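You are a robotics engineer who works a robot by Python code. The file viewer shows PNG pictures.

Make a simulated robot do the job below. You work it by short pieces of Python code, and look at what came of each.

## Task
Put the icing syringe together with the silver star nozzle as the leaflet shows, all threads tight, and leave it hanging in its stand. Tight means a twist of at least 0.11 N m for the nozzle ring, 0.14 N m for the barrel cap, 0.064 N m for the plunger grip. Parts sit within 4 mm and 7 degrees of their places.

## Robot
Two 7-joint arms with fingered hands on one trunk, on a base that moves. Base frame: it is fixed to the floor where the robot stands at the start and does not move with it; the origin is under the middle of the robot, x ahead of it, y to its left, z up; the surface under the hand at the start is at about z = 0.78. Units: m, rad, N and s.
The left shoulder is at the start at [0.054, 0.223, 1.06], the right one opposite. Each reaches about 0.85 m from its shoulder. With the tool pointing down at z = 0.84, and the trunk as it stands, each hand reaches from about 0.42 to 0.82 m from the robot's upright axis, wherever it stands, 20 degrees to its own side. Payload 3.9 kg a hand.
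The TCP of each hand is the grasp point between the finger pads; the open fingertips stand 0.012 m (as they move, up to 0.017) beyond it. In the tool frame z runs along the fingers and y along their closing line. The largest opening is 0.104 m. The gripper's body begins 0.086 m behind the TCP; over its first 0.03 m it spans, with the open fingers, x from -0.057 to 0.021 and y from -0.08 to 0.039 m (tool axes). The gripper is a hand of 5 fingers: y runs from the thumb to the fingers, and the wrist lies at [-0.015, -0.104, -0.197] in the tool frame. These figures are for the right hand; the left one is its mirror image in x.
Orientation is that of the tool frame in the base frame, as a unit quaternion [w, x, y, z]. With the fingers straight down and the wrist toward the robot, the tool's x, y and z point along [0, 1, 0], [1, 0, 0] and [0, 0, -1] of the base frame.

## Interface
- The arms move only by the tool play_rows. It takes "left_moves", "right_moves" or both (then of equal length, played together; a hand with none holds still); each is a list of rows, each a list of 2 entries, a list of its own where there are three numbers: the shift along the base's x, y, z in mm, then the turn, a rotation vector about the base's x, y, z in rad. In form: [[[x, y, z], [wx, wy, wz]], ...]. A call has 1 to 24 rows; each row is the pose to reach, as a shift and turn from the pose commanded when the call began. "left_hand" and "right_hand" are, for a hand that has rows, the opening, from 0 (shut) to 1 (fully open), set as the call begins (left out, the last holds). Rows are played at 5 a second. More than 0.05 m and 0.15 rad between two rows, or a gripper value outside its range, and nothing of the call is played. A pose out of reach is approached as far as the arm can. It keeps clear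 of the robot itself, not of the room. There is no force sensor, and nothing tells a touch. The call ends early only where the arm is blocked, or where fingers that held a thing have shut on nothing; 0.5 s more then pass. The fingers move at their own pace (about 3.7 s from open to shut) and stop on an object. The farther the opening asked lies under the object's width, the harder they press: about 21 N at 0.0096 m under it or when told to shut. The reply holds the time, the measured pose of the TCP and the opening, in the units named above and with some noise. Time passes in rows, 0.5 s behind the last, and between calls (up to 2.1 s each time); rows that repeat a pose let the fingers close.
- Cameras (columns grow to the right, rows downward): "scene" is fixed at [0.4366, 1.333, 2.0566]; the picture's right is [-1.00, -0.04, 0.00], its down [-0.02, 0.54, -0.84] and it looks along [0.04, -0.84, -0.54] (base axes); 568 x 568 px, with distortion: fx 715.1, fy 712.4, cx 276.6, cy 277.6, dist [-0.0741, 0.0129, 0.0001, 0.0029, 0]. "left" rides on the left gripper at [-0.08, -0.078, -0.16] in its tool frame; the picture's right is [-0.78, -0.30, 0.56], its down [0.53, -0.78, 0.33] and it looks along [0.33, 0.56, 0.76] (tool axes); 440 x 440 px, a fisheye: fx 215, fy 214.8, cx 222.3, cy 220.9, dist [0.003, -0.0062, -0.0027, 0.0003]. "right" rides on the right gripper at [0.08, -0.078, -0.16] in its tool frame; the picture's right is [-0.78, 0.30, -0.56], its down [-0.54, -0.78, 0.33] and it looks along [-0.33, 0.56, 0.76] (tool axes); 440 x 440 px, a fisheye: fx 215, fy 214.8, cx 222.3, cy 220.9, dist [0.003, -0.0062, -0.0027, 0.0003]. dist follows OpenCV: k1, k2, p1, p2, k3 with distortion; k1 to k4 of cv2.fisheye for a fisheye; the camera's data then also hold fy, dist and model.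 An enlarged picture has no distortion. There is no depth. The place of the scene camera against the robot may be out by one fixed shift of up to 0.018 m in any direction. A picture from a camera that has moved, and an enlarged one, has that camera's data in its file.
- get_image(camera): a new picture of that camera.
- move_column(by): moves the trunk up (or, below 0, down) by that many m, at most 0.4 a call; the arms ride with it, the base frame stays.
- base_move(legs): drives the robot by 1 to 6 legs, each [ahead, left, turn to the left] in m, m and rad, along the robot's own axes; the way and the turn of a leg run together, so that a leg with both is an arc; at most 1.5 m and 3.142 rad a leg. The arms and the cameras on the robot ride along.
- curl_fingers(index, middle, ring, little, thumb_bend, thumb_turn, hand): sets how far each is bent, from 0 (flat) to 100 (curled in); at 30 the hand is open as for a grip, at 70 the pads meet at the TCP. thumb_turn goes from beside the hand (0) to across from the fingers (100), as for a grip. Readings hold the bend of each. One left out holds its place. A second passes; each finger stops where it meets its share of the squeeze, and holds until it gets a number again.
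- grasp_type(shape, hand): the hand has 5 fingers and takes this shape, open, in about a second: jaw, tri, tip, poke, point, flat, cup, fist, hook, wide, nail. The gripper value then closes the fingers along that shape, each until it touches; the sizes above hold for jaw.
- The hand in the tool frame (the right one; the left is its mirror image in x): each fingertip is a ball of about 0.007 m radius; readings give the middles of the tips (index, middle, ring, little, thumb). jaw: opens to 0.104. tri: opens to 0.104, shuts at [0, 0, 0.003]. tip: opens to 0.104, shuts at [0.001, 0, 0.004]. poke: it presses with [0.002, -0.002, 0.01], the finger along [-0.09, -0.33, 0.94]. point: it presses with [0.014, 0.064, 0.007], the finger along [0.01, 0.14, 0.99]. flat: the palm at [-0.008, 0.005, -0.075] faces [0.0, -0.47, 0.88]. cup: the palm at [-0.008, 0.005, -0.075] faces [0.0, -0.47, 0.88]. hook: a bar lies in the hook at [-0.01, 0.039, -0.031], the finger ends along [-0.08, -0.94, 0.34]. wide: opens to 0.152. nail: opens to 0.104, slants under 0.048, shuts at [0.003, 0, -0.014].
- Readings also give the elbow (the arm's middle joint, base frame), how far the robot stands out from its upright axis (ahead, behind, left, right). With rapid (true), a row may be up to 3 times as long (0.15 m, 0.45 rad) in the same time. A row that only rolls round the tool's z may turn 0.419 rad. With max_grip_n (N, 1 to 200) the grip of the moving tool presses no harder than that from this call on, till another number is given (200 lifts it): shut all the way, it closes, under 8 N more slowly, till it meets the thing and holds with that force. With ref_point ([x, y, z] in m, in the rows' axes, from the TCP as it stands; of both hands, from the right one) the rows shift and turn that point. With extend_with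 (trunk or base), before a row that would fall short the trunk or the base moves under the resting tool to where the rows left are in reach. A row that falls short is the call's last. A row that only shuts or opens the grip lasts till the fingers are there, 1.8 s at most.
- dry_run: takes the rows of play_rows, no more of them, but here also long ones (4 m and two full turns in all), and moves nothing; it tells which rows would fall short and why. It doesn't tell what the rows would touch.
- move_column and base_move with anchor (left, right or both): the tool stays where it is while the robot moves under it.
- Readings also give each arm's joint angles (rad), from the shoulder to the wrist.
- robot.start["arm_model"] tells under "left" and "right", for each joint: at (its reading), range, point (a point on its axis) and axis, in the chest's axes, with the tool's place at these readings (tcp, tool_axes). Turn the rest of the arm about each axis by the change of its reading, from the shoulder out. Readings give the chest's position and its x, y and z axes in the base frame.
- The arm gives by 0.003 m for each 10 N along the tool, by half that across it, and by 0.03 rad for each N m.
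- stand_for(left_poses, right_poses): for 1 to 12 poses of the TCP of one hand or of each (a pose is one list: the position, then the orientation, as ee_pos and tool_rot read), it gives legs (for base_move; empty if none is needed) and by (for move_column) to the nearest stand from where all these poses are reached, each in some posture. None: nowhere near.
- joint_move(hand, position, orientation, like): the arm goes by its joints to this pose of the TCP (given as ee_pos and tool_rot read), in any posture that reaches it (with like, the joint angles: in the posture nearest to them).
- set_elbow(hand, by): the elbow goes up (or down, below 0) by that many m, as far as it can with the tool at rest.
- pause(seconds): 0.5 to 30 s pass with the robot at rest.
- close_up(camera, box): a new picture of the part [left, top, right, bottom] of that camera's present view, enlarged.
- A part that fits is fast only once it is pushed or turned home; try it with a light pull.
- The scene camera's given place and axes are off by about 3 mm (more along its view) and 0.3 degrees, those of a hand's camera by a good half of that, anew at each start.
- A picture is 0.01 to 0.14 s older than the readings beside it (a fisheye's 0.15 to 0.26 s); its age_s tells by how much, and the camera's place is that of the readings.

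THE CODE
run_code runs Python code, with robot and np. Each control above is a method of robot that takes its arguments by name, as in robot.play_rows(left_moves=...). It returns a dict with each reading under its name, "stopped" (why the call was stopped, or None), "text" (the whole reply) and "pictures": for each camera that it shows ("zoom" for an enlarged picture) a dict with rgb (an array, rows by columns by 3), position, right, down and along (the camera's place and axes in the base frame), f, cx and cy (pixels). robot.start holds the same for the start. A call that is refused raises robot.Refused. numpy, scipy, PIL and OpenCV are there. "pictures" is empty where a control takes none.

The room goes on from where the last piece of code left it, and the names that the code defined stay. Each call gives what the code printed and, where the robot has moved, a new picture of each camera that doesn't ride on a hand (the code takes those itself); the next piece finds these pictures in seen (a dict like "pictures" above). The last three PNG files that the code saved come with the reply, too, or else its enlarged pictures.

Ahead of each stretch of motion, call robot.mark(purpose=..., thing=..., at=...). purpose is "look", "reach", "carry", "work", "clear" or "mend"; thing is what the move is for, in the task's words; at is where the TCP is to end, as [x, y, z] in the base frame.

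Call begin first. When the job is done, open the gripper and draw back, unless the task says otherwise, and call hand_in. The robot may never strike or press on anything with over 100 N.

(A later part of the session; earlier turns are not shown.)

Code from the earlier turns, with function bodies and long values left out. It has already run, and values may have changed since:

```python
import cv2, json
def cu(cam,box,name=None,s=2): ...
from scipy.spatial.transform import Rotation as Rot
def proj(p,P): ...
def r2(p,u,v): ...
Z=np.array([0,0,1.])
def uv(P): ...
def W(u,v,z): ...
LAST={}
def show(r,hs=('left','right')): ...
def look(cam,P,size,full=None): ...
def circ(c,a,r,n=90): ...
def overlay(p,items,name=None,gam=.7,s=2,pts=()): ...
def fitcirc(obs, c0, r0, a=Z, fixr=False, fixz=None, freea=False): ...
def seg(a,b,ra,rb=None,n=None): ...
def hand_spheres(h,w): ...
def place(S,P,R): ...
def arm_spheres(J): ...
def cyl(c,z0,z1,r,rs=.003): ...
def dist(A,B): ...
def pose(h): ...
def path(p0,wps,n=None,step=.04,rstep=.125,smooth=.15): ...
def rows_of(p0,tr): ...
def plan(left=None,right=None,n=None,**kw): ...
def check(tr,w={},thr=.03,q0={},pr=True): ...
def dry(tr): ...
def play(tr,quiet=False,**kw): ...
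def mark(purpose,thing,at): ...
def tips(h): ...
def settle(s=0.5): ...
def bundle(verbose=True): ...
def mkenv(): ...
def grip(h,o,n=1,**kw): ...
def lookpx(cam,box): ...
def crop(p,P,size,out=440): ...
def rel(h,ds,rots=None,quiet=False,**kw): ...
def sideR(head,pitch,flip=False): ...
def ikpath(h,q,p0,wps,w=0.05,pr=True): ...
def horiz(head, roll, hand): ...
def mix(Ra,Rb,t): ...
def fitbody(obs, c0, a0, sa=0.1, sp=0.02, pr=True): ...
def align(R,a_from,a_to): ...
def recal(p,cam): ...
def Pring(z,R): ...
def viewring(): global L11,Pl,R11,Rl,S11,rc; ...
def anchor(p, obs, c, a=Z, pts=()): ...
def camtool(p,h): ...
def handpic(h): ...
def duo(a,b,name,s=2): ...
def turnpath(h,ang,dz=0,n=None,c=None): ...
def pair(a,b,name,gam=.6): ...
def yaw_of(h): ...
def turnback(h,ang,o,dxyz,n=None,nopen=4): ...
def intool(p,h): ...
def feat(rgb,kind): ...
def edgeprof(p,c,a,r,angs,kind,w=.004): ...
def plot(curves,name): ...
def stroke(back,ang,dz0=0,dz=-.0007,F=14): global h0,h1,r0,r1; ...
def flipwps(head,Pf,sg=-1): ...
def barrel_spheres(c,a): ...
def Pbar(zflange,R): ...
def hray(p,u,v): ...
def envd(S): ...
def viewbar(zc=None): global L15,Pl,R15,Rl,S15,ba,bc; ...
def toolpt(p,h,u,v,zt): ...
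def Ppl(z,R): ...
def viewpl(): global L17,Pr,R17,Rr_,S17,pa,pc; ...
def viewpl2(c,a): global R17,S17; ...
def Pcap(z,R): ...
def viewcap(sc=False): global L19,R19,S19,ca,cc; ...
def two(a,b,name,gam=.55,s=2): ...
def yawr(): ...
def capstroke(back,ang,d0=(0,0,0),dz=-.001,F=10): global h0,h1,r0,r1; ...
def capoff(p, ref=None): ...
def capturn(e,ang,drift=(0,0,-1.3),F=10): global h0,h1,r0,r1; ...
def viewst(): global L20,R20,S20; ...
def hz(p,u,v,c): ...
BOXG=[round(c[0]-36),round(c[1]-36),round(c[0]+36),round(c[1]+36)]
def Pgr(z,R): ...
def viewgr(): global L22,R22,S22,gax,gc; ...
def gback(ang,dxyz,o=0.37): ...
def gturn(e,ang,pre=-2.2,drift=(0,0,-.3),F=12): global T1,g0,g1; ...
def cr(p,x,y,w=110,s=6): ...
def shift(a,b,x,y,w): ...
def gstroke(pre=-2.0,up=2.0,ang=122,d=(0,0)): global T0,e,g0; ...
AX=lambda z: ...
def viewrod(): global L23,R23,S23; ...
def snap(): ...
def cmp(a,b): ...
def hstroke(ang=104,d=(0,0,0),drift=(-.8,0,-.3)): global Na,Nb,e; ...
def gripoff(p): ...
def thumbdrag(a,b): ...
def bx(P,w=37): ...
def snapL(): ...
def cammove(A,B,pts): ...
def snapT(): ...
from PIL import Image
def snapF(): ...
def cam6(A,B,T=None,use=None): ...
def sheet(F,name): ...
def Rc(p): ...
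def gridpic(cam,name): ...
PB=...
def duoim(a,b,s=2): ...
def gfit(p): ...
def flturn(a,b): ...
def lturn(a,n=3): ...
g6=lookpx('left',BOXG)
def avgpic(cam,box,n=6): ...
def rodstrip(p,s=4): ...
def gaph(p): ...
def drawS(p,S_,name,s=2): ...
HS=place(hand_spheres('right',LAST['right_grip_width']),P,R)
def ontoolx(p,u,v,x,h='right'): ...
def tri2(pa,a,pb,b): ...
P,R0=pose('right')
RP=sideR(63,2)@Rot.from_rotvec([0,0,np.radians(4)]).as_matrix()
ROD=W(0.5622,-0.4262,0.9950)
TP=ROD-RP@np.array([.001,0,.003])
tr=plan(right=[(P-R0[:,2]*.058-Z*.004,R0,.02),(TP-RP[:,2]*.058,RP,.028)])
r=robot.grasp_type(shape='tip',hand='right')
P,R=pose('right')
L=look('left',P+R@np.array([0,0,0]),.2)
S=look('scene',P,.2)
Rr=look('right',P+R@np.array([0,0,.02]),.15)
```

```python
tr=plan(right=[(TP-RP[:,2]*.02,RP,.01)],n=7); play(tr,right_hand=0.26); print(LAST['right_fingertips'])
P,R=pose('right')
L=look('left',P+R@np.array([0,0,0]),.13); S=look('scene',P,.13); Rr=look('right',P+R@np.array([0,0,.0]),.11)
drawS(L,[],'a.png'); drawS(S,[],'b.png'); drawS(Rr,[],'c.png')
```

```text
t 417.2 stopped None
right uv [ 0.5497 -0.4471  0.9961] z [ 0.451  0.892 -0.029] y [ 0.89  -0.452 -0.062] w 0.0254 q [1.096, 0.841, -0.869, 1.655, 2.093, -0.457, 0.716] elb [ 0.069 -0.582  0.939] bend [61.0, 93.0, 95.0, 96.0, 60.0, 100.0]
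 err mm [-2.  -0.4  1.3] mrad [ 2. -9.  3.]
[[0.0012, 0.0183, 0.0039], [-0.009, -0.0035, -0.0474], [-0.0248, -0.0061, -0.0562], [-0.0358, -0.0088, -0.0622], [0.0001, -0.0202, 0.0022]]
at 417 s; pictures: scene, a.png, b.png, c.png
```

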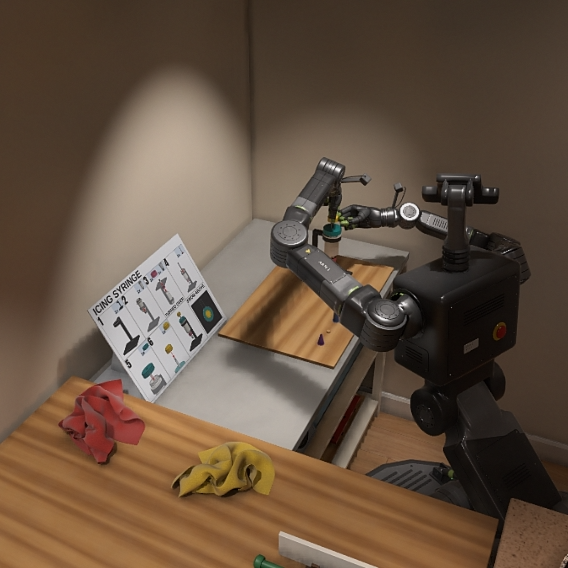

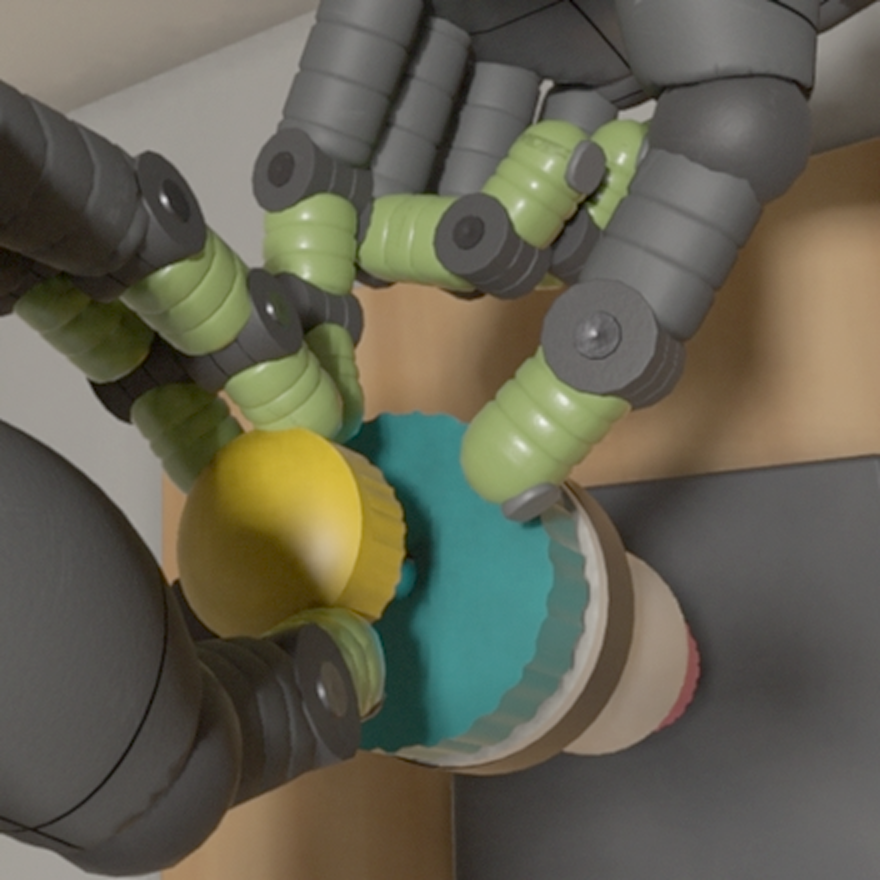

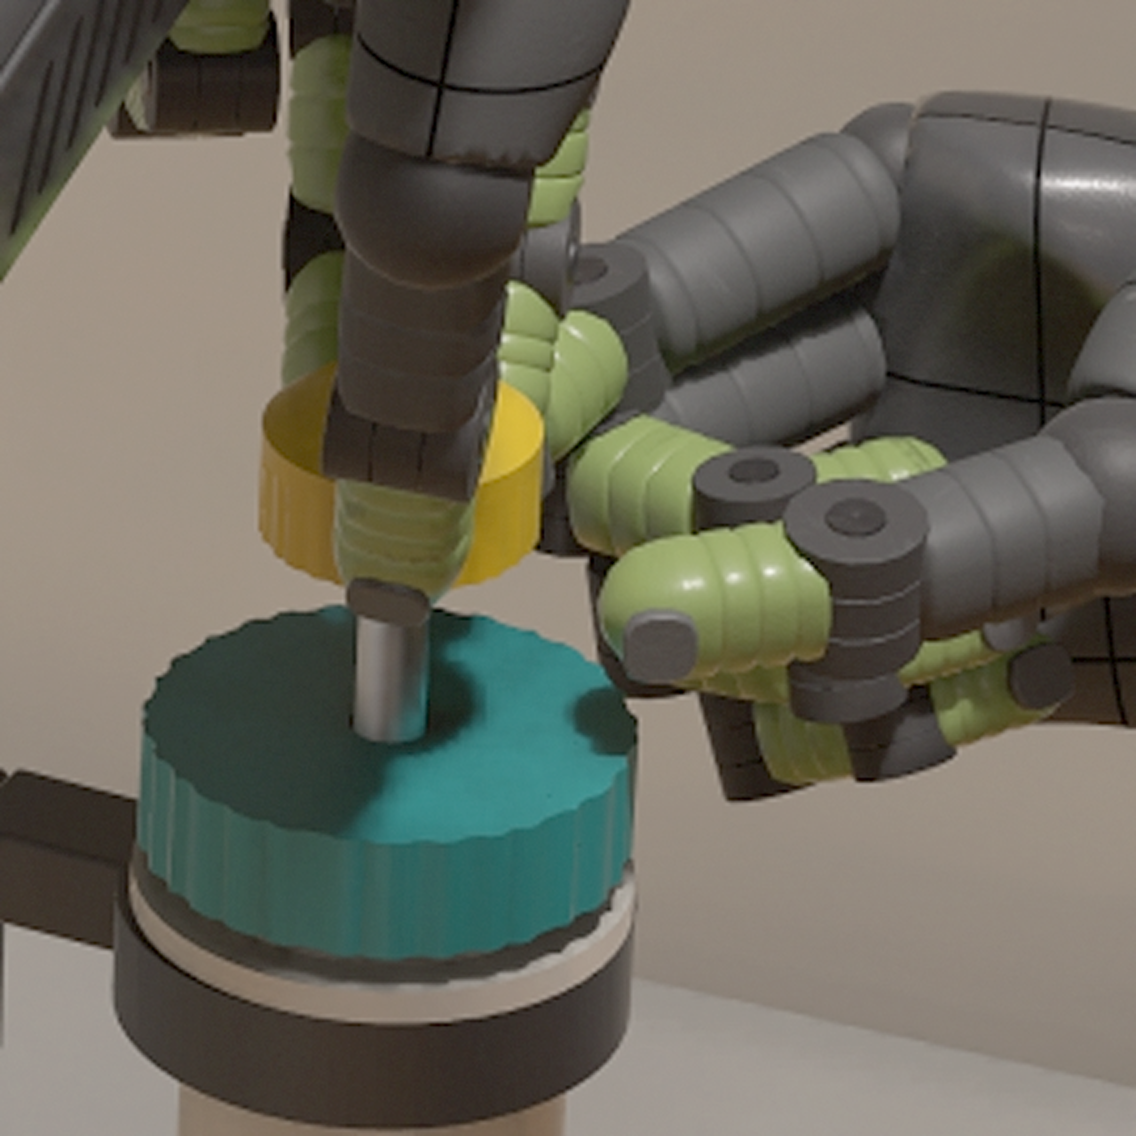

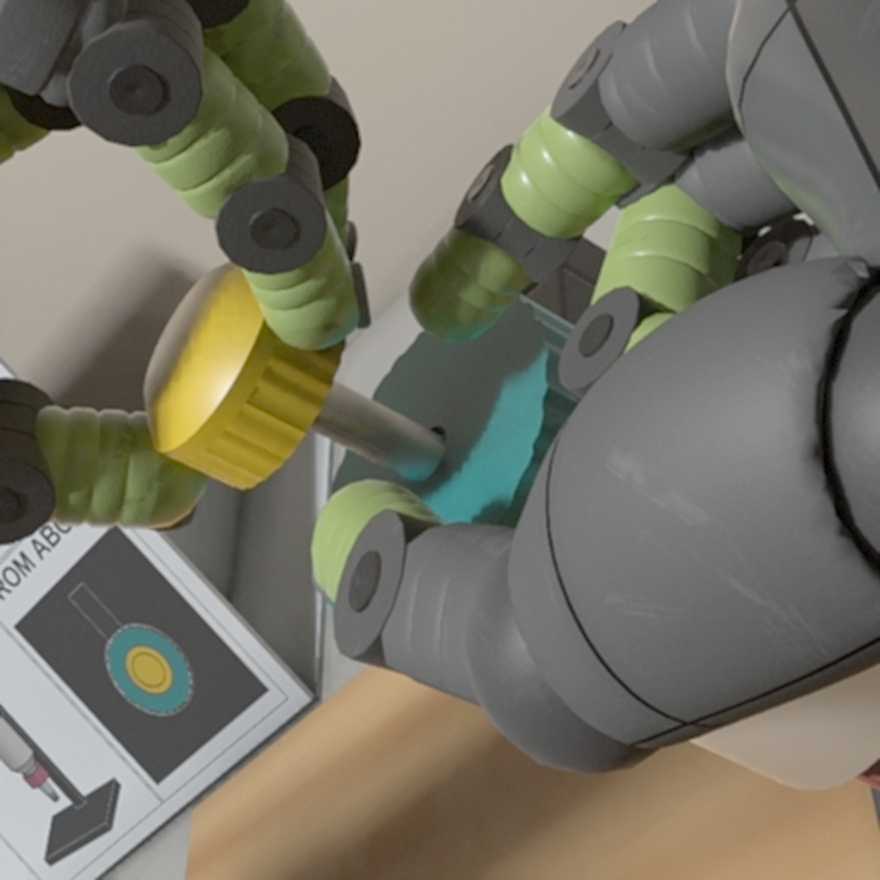

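```python
P,R=pose('right')
pts={'mid DIP top':((468,232),(753,470),(597,337)),'thumb IP top':((597,333),(856,516),(366,579)),'idx PIP top':((282,168),(586,268),(584,67)),'cap centre':((384,578),(390,723),(424,455))}
for k,(l,s,r_) in pts.items():
    print(k,[(((x[0]-P)@R*1e3).round(1).tolist(),round(x[1]*1e3,1)) for x in (tri2(L,l,S,s),tri2(L,l,Rr,r_),tri2(S,s,Rr,r_))])
c=tri2(S,(390,723),Rr,(424,455))[0]; print(uv(c), uv(tri2(L,(384,578),Rr,(424,455))[0]))
it=[(c,Z,[(0,.0283),(0,.0041),(.026,.0041),(.026,.016)])]
tp=[P+R@np.array(t) for t in np.array(LAST['right_fingertips'])[[0,1,4]]]
overlay(L,it,'a.png',pts=tp); overlay(S,it,'b.png',pts=tp); overlay(Rr,it,'c.png',pts=tp)
```

```text
mid DIP top [([-1.1, 3.2, -32.5], np.float64(1.3)), ([-0.2, 2.2, -32.6], np.float64(0.6)), ([-0.5, 3.1, -31.7], np.float64(0.2))]
thumb IP top [([10.6, -31.2, -17.2], np.float64(2.3)), ([10.8, -31.9, -17.8], np.float64(0.8)), ([10.7, -30.8, -16.4], np.float64(0.9))]
idx PIP top [([13.7, 34.3, -34.7], np.float64(0.5)), ([14.2, 33.9, -34.7], np.float64(0.4)), ([14.1, 34.3, -34.4], np.float64(0.2))]
cap centre [([-11.9, 3.2, 26.2], np.float64(0.7)), ([-12.7, 4.1, 26.4], np.float64(0.0)), ([-12.4, 3.6, 25.5], np.float64(0.3))]
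[ 0.5636 -0.426   0.9827] [ 0.5643 -0.4254  0.9824]
at 417 s; pictures: a.png, b.png, c.png
```

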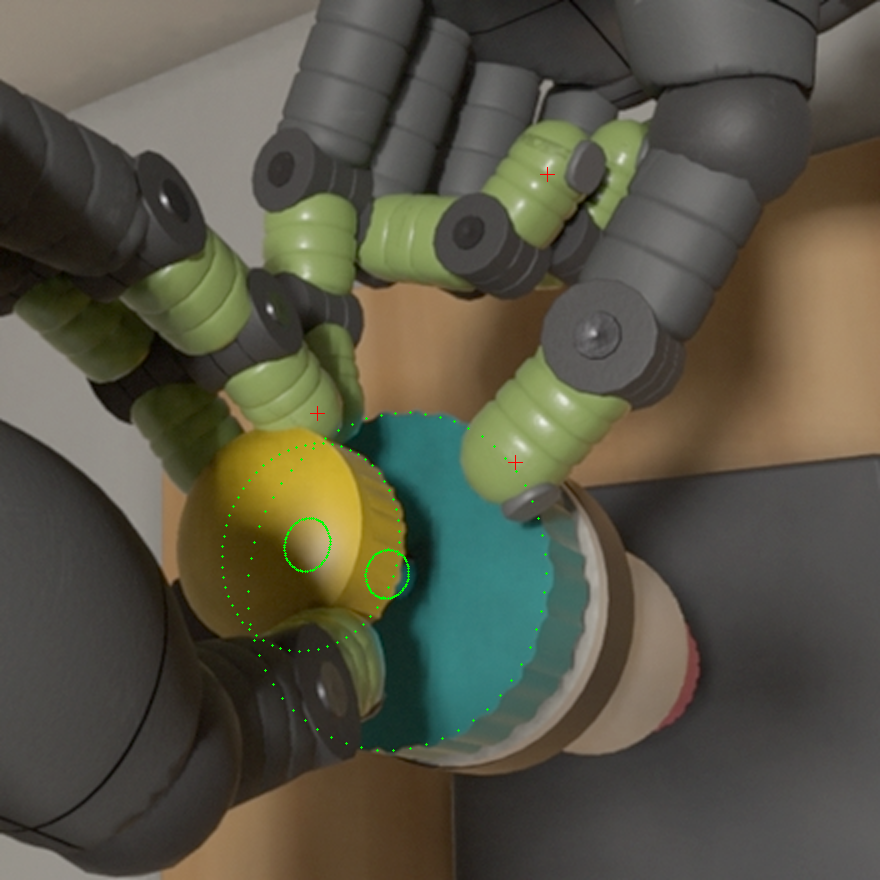

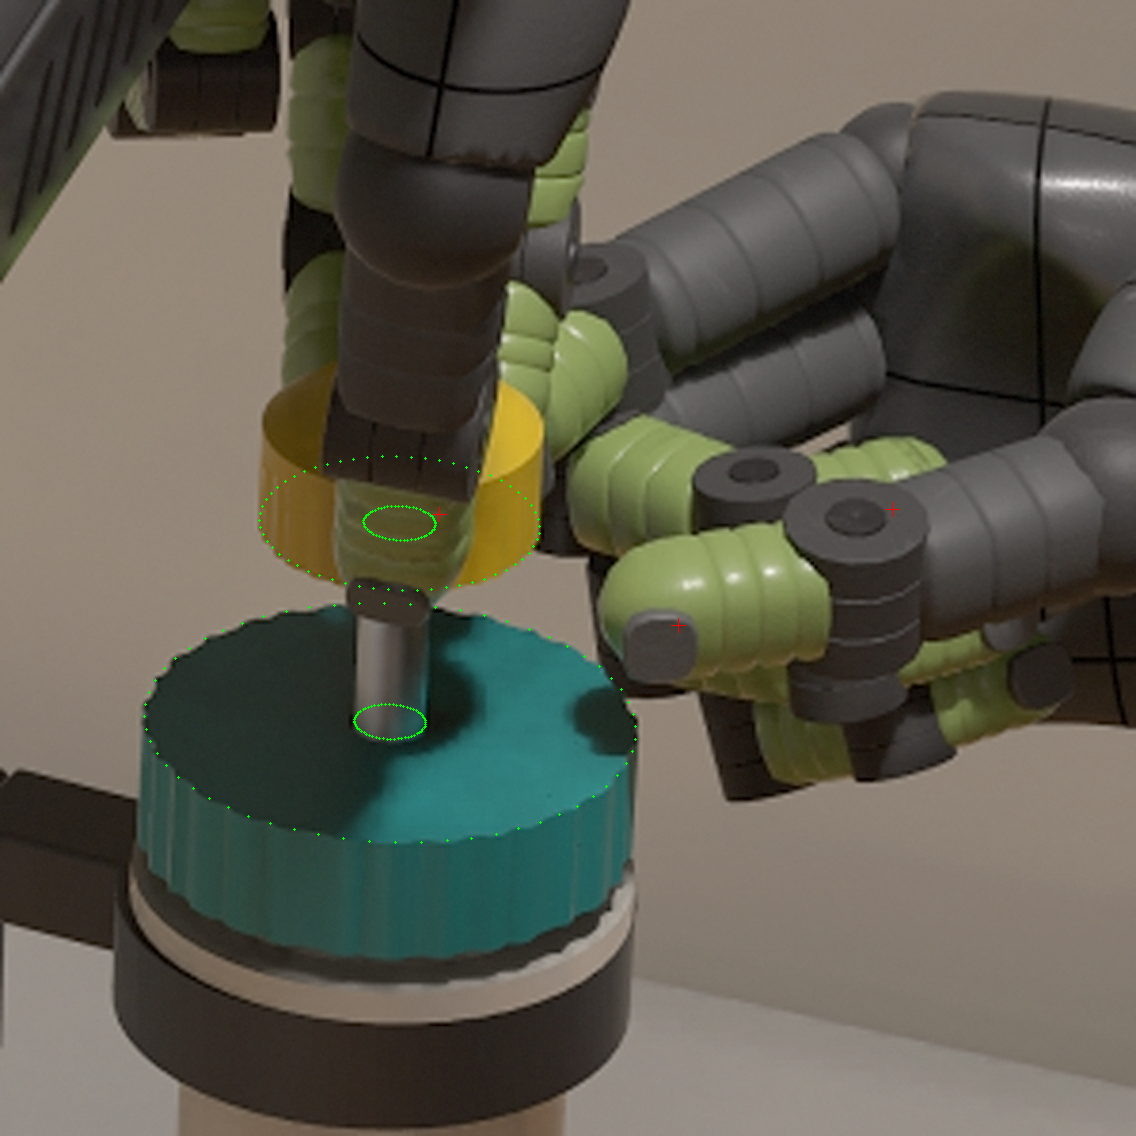

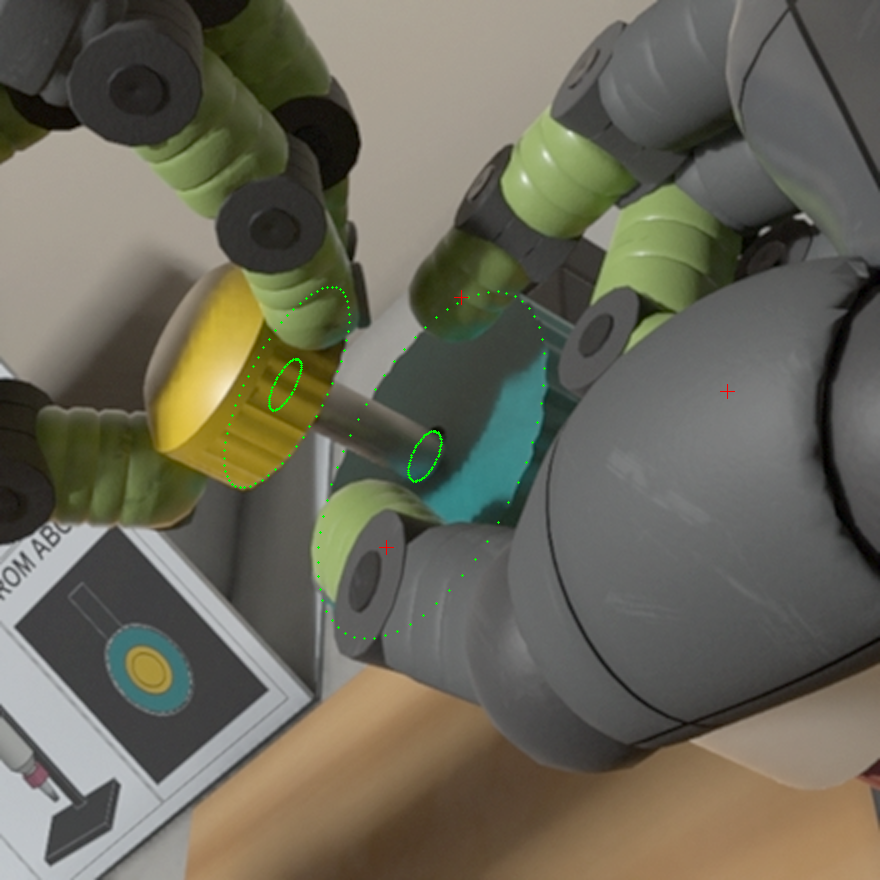

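```python
d=uv(R@np.array([0,2.8,22.3])); d[2]=-1.2; print(d)
r=rel('right',[d*t for t in (.35,.7,.92,1,1)],right_hand=0.17); print(LAST['right_fingertips'])
def view3(sz=.11):
    global L,S,Rr
    P,R=pose('right'); L=look('left',P,sz); S=look('scene',P,sz); Rr=look('right',P,sz*.75); tp=[P+R@np.array(t) for t in np.array(LAST['right_fingertips'])[[0,4]]]+[P+R@np.array([0,0,.003])]
    overlay(L,it,'a.png',pts=tp); overlay(S,it,'b.png',pts=tp,s=2); overlay(Rr,it,'c.png',pts=tp,gam=.55)
    print('rod in tool',((c+Z*(P[2]-c[2])-P)@R*1e3).round(1))
view3()
```

```text
[12.5568 18.6216 -1.2   ]
t 418.4 stopped None
right uv [ 0.5625 -0.4287  0.9945] z [ 0.453  0.891 -0.036] y [ 0.888 -0.454 -0.072] w 0.0178 q [1.145, 0.812, -0.941, 1.663, 2.018, -0.407, 0.801] elb [ 0.085 -0.584  0.941] bend [63.0, 93.0, 95.0, 96.0, 64.0, 100.0]
[[0.0013, 0.0162, 0.0042], [-0.0094, -0.0039, -0.0477], [-0.0254, -0.0072, -0.0548], [-0.0358, -0.0088, -0.0622], [0.0001, -0.0157, 0.0031]]
rod in tool [ 0.1 -0.3  2.9]
at 418 s; pictures: scene, a.png, b.png, c.png
```

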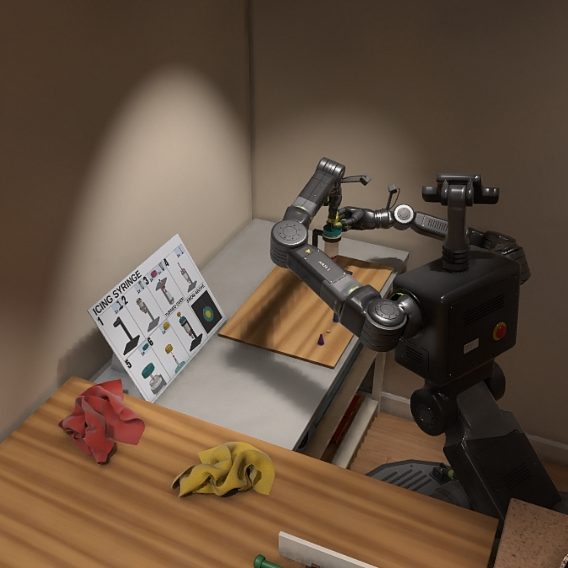

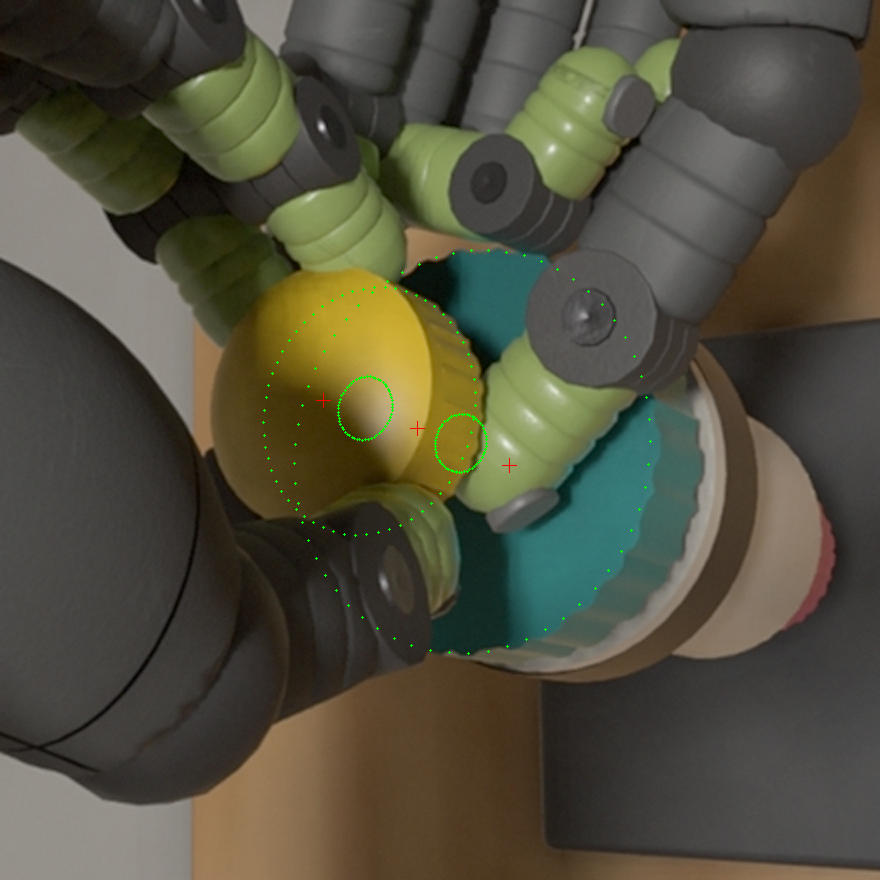

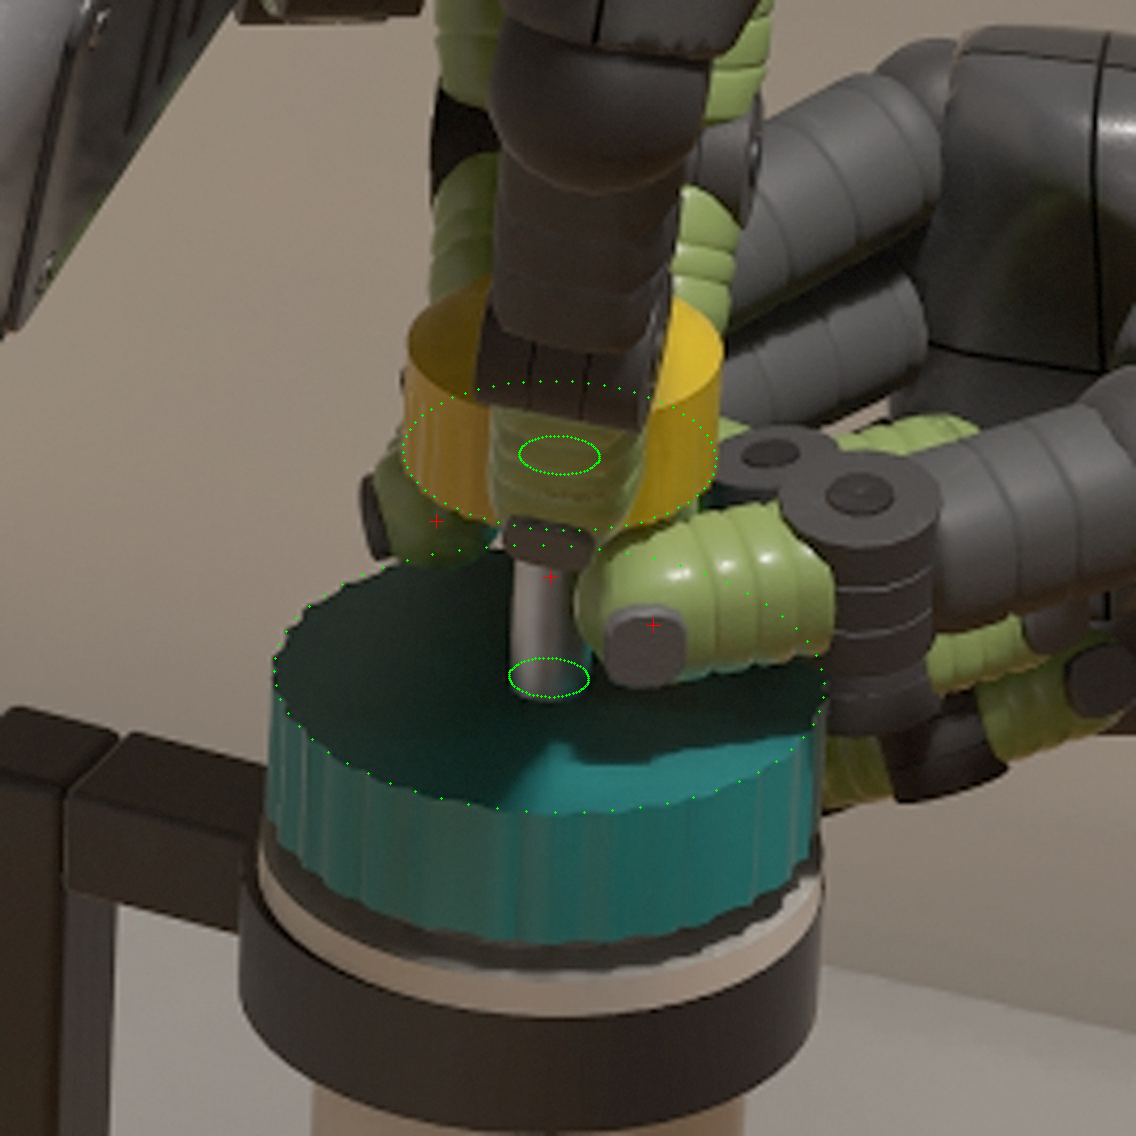

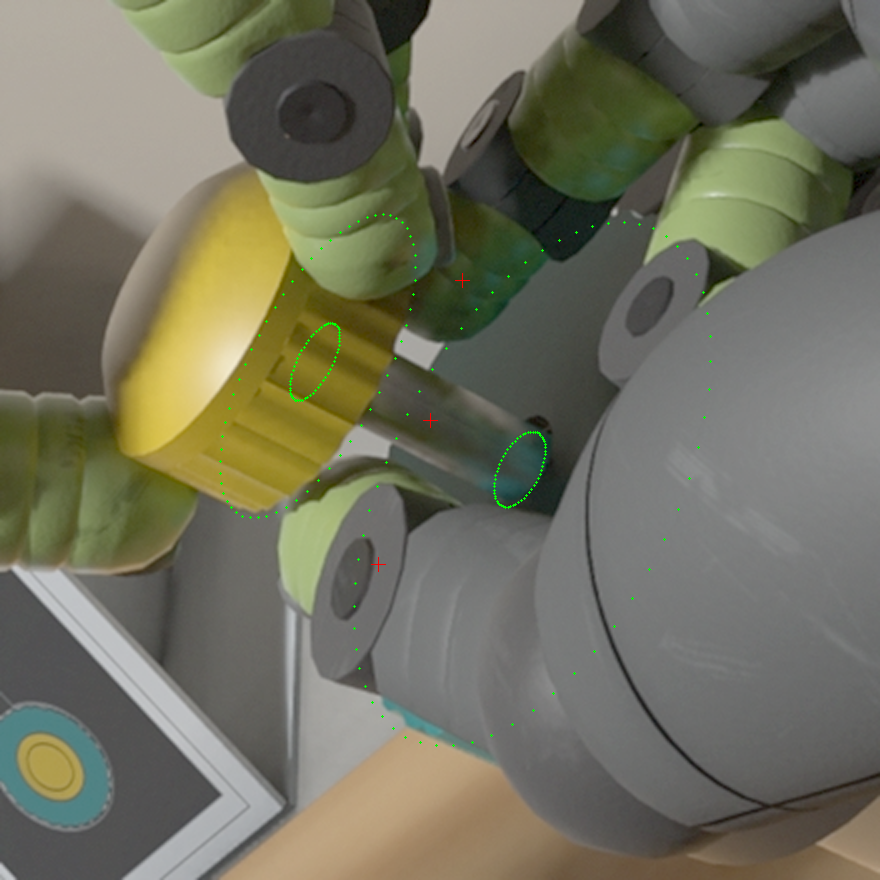

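```python
gA=lookpx('left',BOXG)
r=rel('right',[(0,0,0)]*3,right_hand=0.0,max_grip_n=30); print(LAST['right_fingertips'])
view3(); fr=gridpic('right','a.png'); gB=lookpx('left',BOXG); print(flturn(g6,gA),flturn(gA,gB))
```

```text
t 420.3 stopped None
right uv [ 0.5632 -0.4255  0.996 ] z [ 0.451  0.892 -0.034] y [ 0.889 -0.452 -0.073] w 0.0048 q [1.147, 0.81, -0.942, 1.665, 2.018, -0.405, 0.803] elb [ 0.085 -0.584  0.941] bend [70.0, 99.0, 100.0, 100.0, 68.0, 100.0]
[[0.0022, 0.0072, 0.0035], [-0.0086, -0.0025, -0.0555], [-0.025, -0.0073, -0.0628], [-0.0355, -0.0069, -0.0693], [-0.0006, -0.0082, 0.002]]
rod in tool [ 0.   0.6 -0.3]
([-5.6, 4.8], np.float64(2.1), np.float64(0.92)) ([1.4, -3.1], np.float64(0.1), np.float64(0.98))
at 420 s; pictures: scene, b.png, c.png, a.png
```

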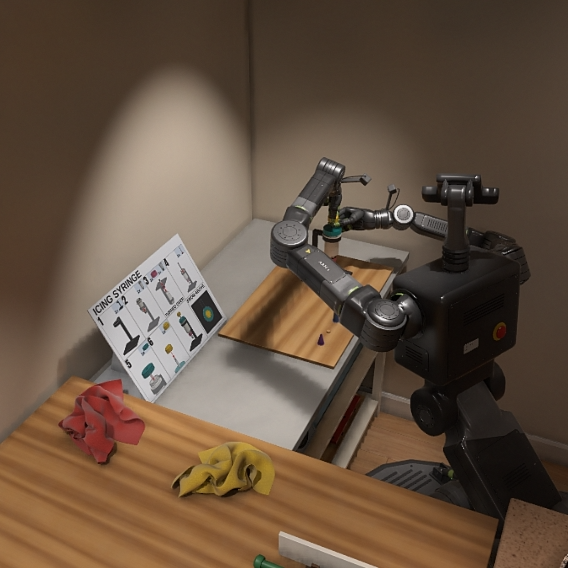

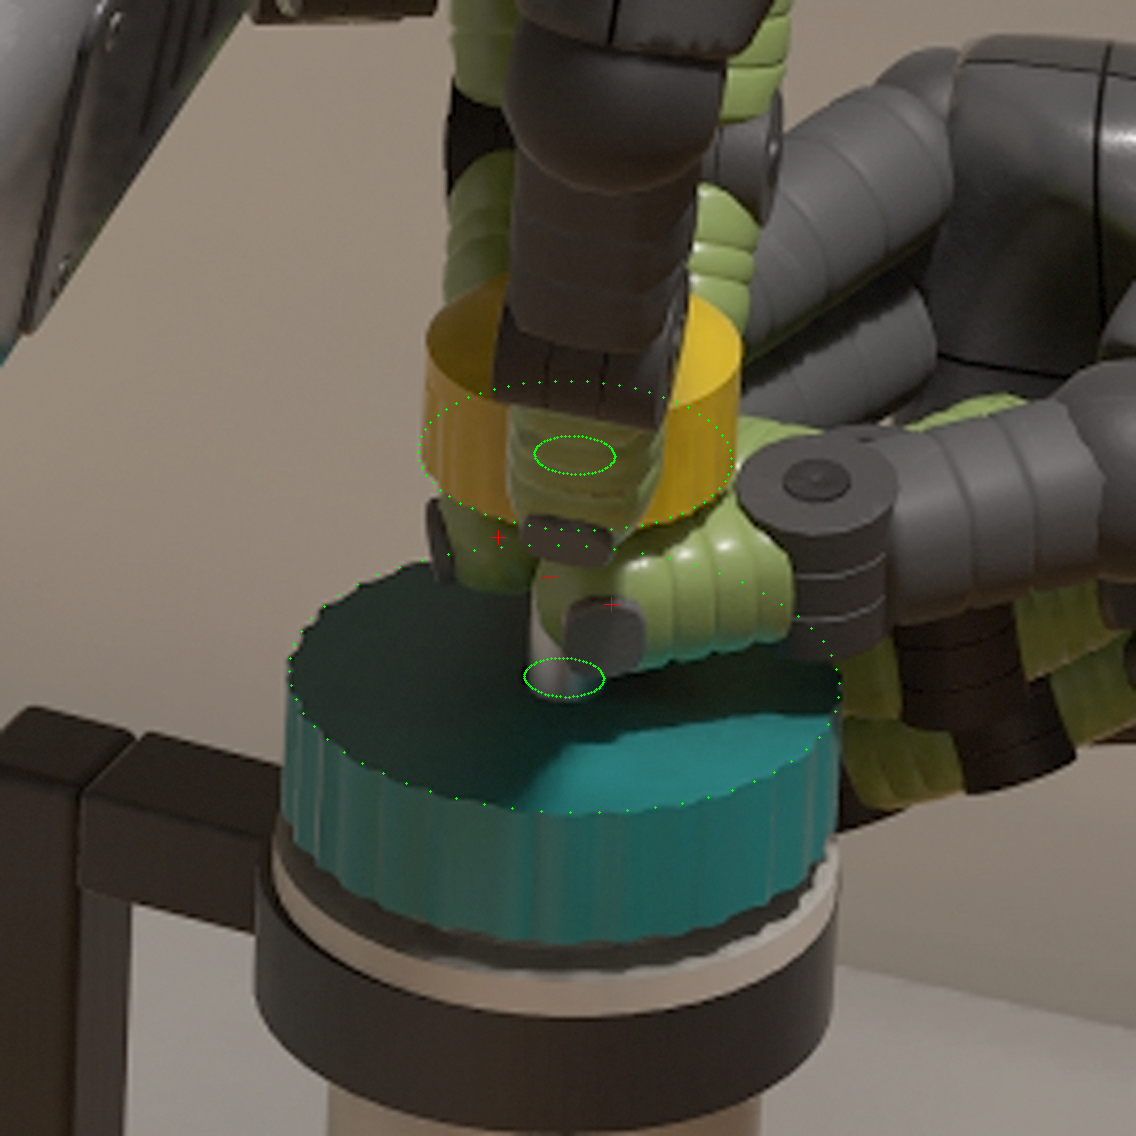

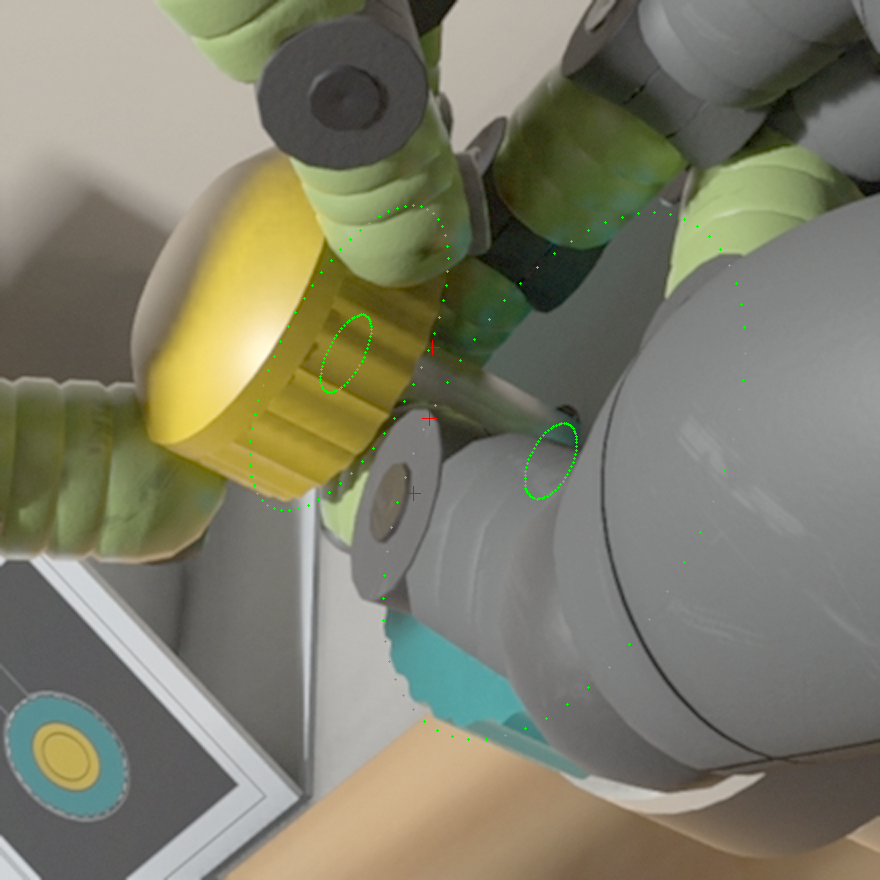

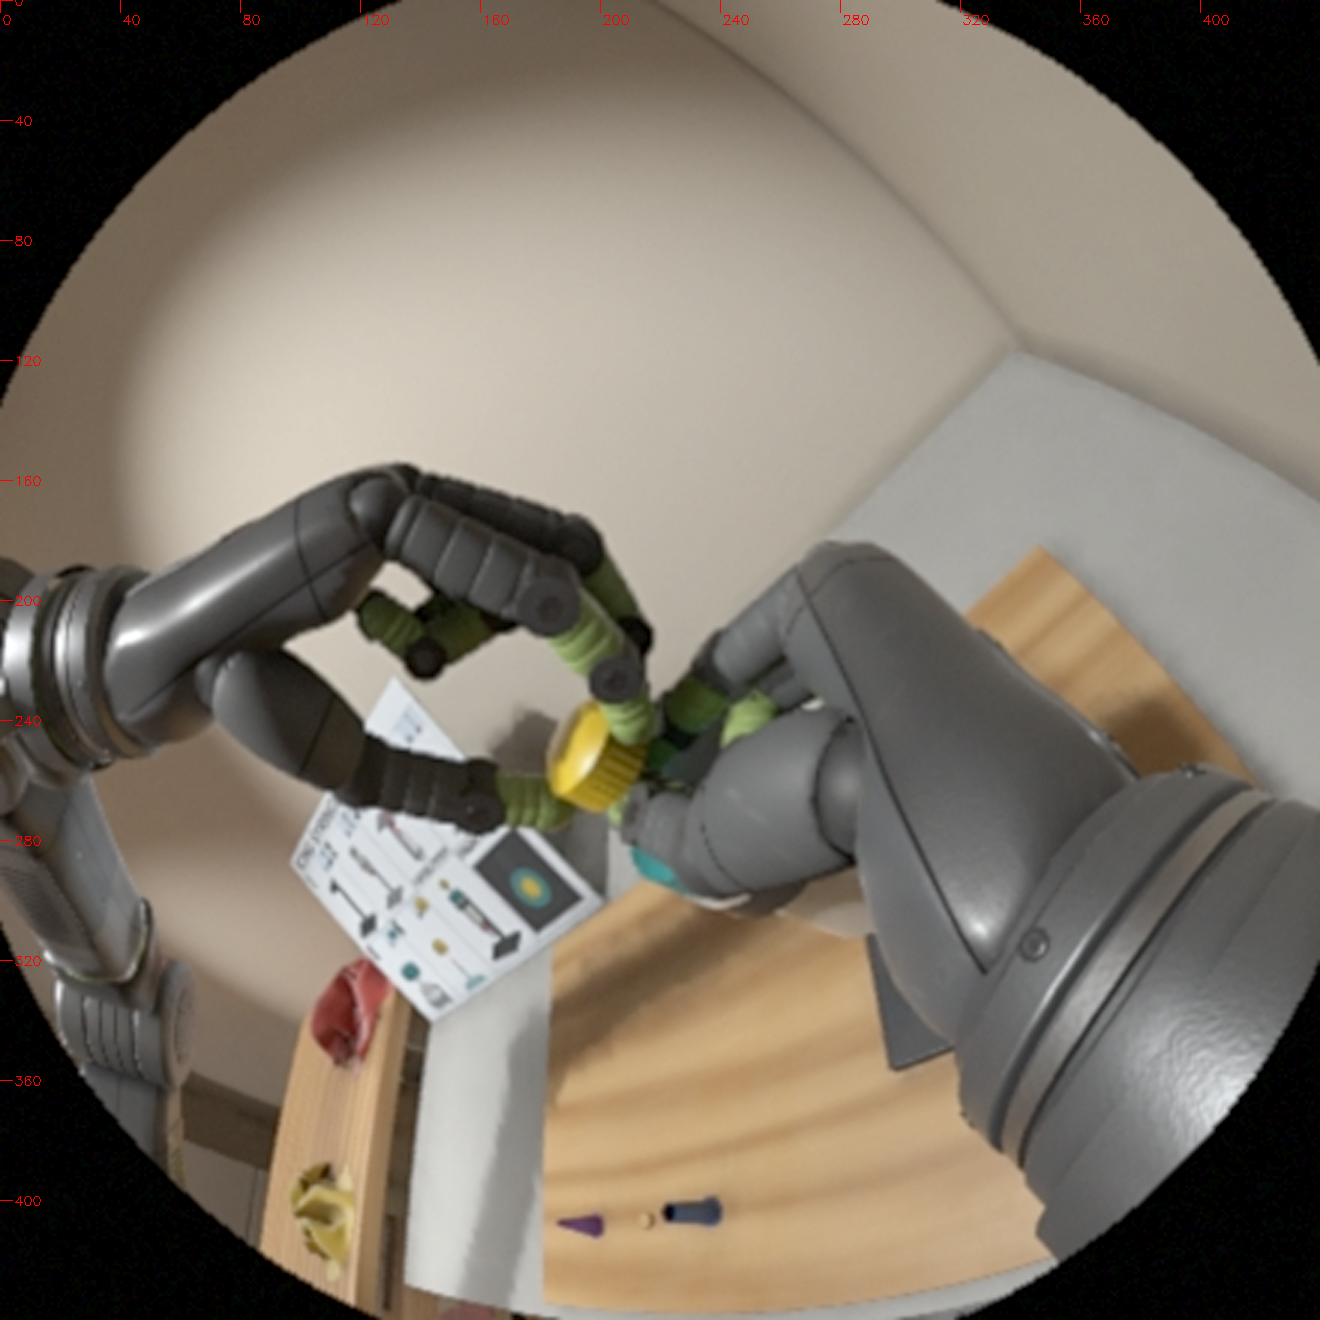

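```python
PBL=PB
PB=[([162,282,192,312],.83),([128,305,156,333],.84),([102,324,128,352],.94),([96,386,120,410],.94),([218,392,244,416],.80),([182,396,206,420],.795),([324,102,354,132],.77),([334,170,362,198],.785),([288,344,312,368],.795)]
def snapR(): return [cu('right',b) for b,z in PB]
UR=list(range(8)); E0=snapR(); BOXP=[178,222,248,292]; p0=lookpx('right',BOXP); TR=pose('right')[0]
mark('work','plunger grip',pose('left')[0]); lturn(-20)
E1=snapR(); cam6(E0,E1,TR,use=UR); p1=lookpx('right',BOXP); gC=lookpx('left',BOXG); print(flturn(gB,gC),np.array(LAST['right_fingertips'])[[0,4]].tolist(),LAST['right_grip_width'])
two(p0,p1,'a.png',s=1.8); Image.fromarray(np.hstack([duoim(gB,gC),duoim(p0,p1)])).save('b.png'); sheet(E1,'c.png')
```

```text
t 421.4 stopped None
left uv [ 0.5623 -0.4246  1.0192] z [ 0.    -0.002 -1.   ] y [-0.013 -1.     0.002] w 0.0221 q [1.908, 0.154, -1.344, 1.1, 1.67, -1.23, -0.084] elb [ 0.536 -0.032  1.127] bend [62.0, 61.0, 100.0, 100.0, 60.0, 100.0]
[[-0.0083, 0.018, 0.0044], [0.0086, 0.0193, 0.0045], [-0.0021, -0.0187, 0.0022]] yaw -90.73229785979574
mm [ 0.1  -0.91 -0.41] mrad [ 0.58  0.38 -2.51] sd [0.01 0.   0.01 0.01 0.02 0.01] res [0.169, 0.045, 0.061, 0.063, 0.042, 0.055, 0.058, 0.032]
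([1.1, -3.1], np.float64(-6.9), np.float64(0.95)) [[0.0024, 0.0059, 0.0032], [0.0, -0.0088, 0.0016]] 0.0047
at 421 s; pictures: scene, a.png, b.png, c.png
```

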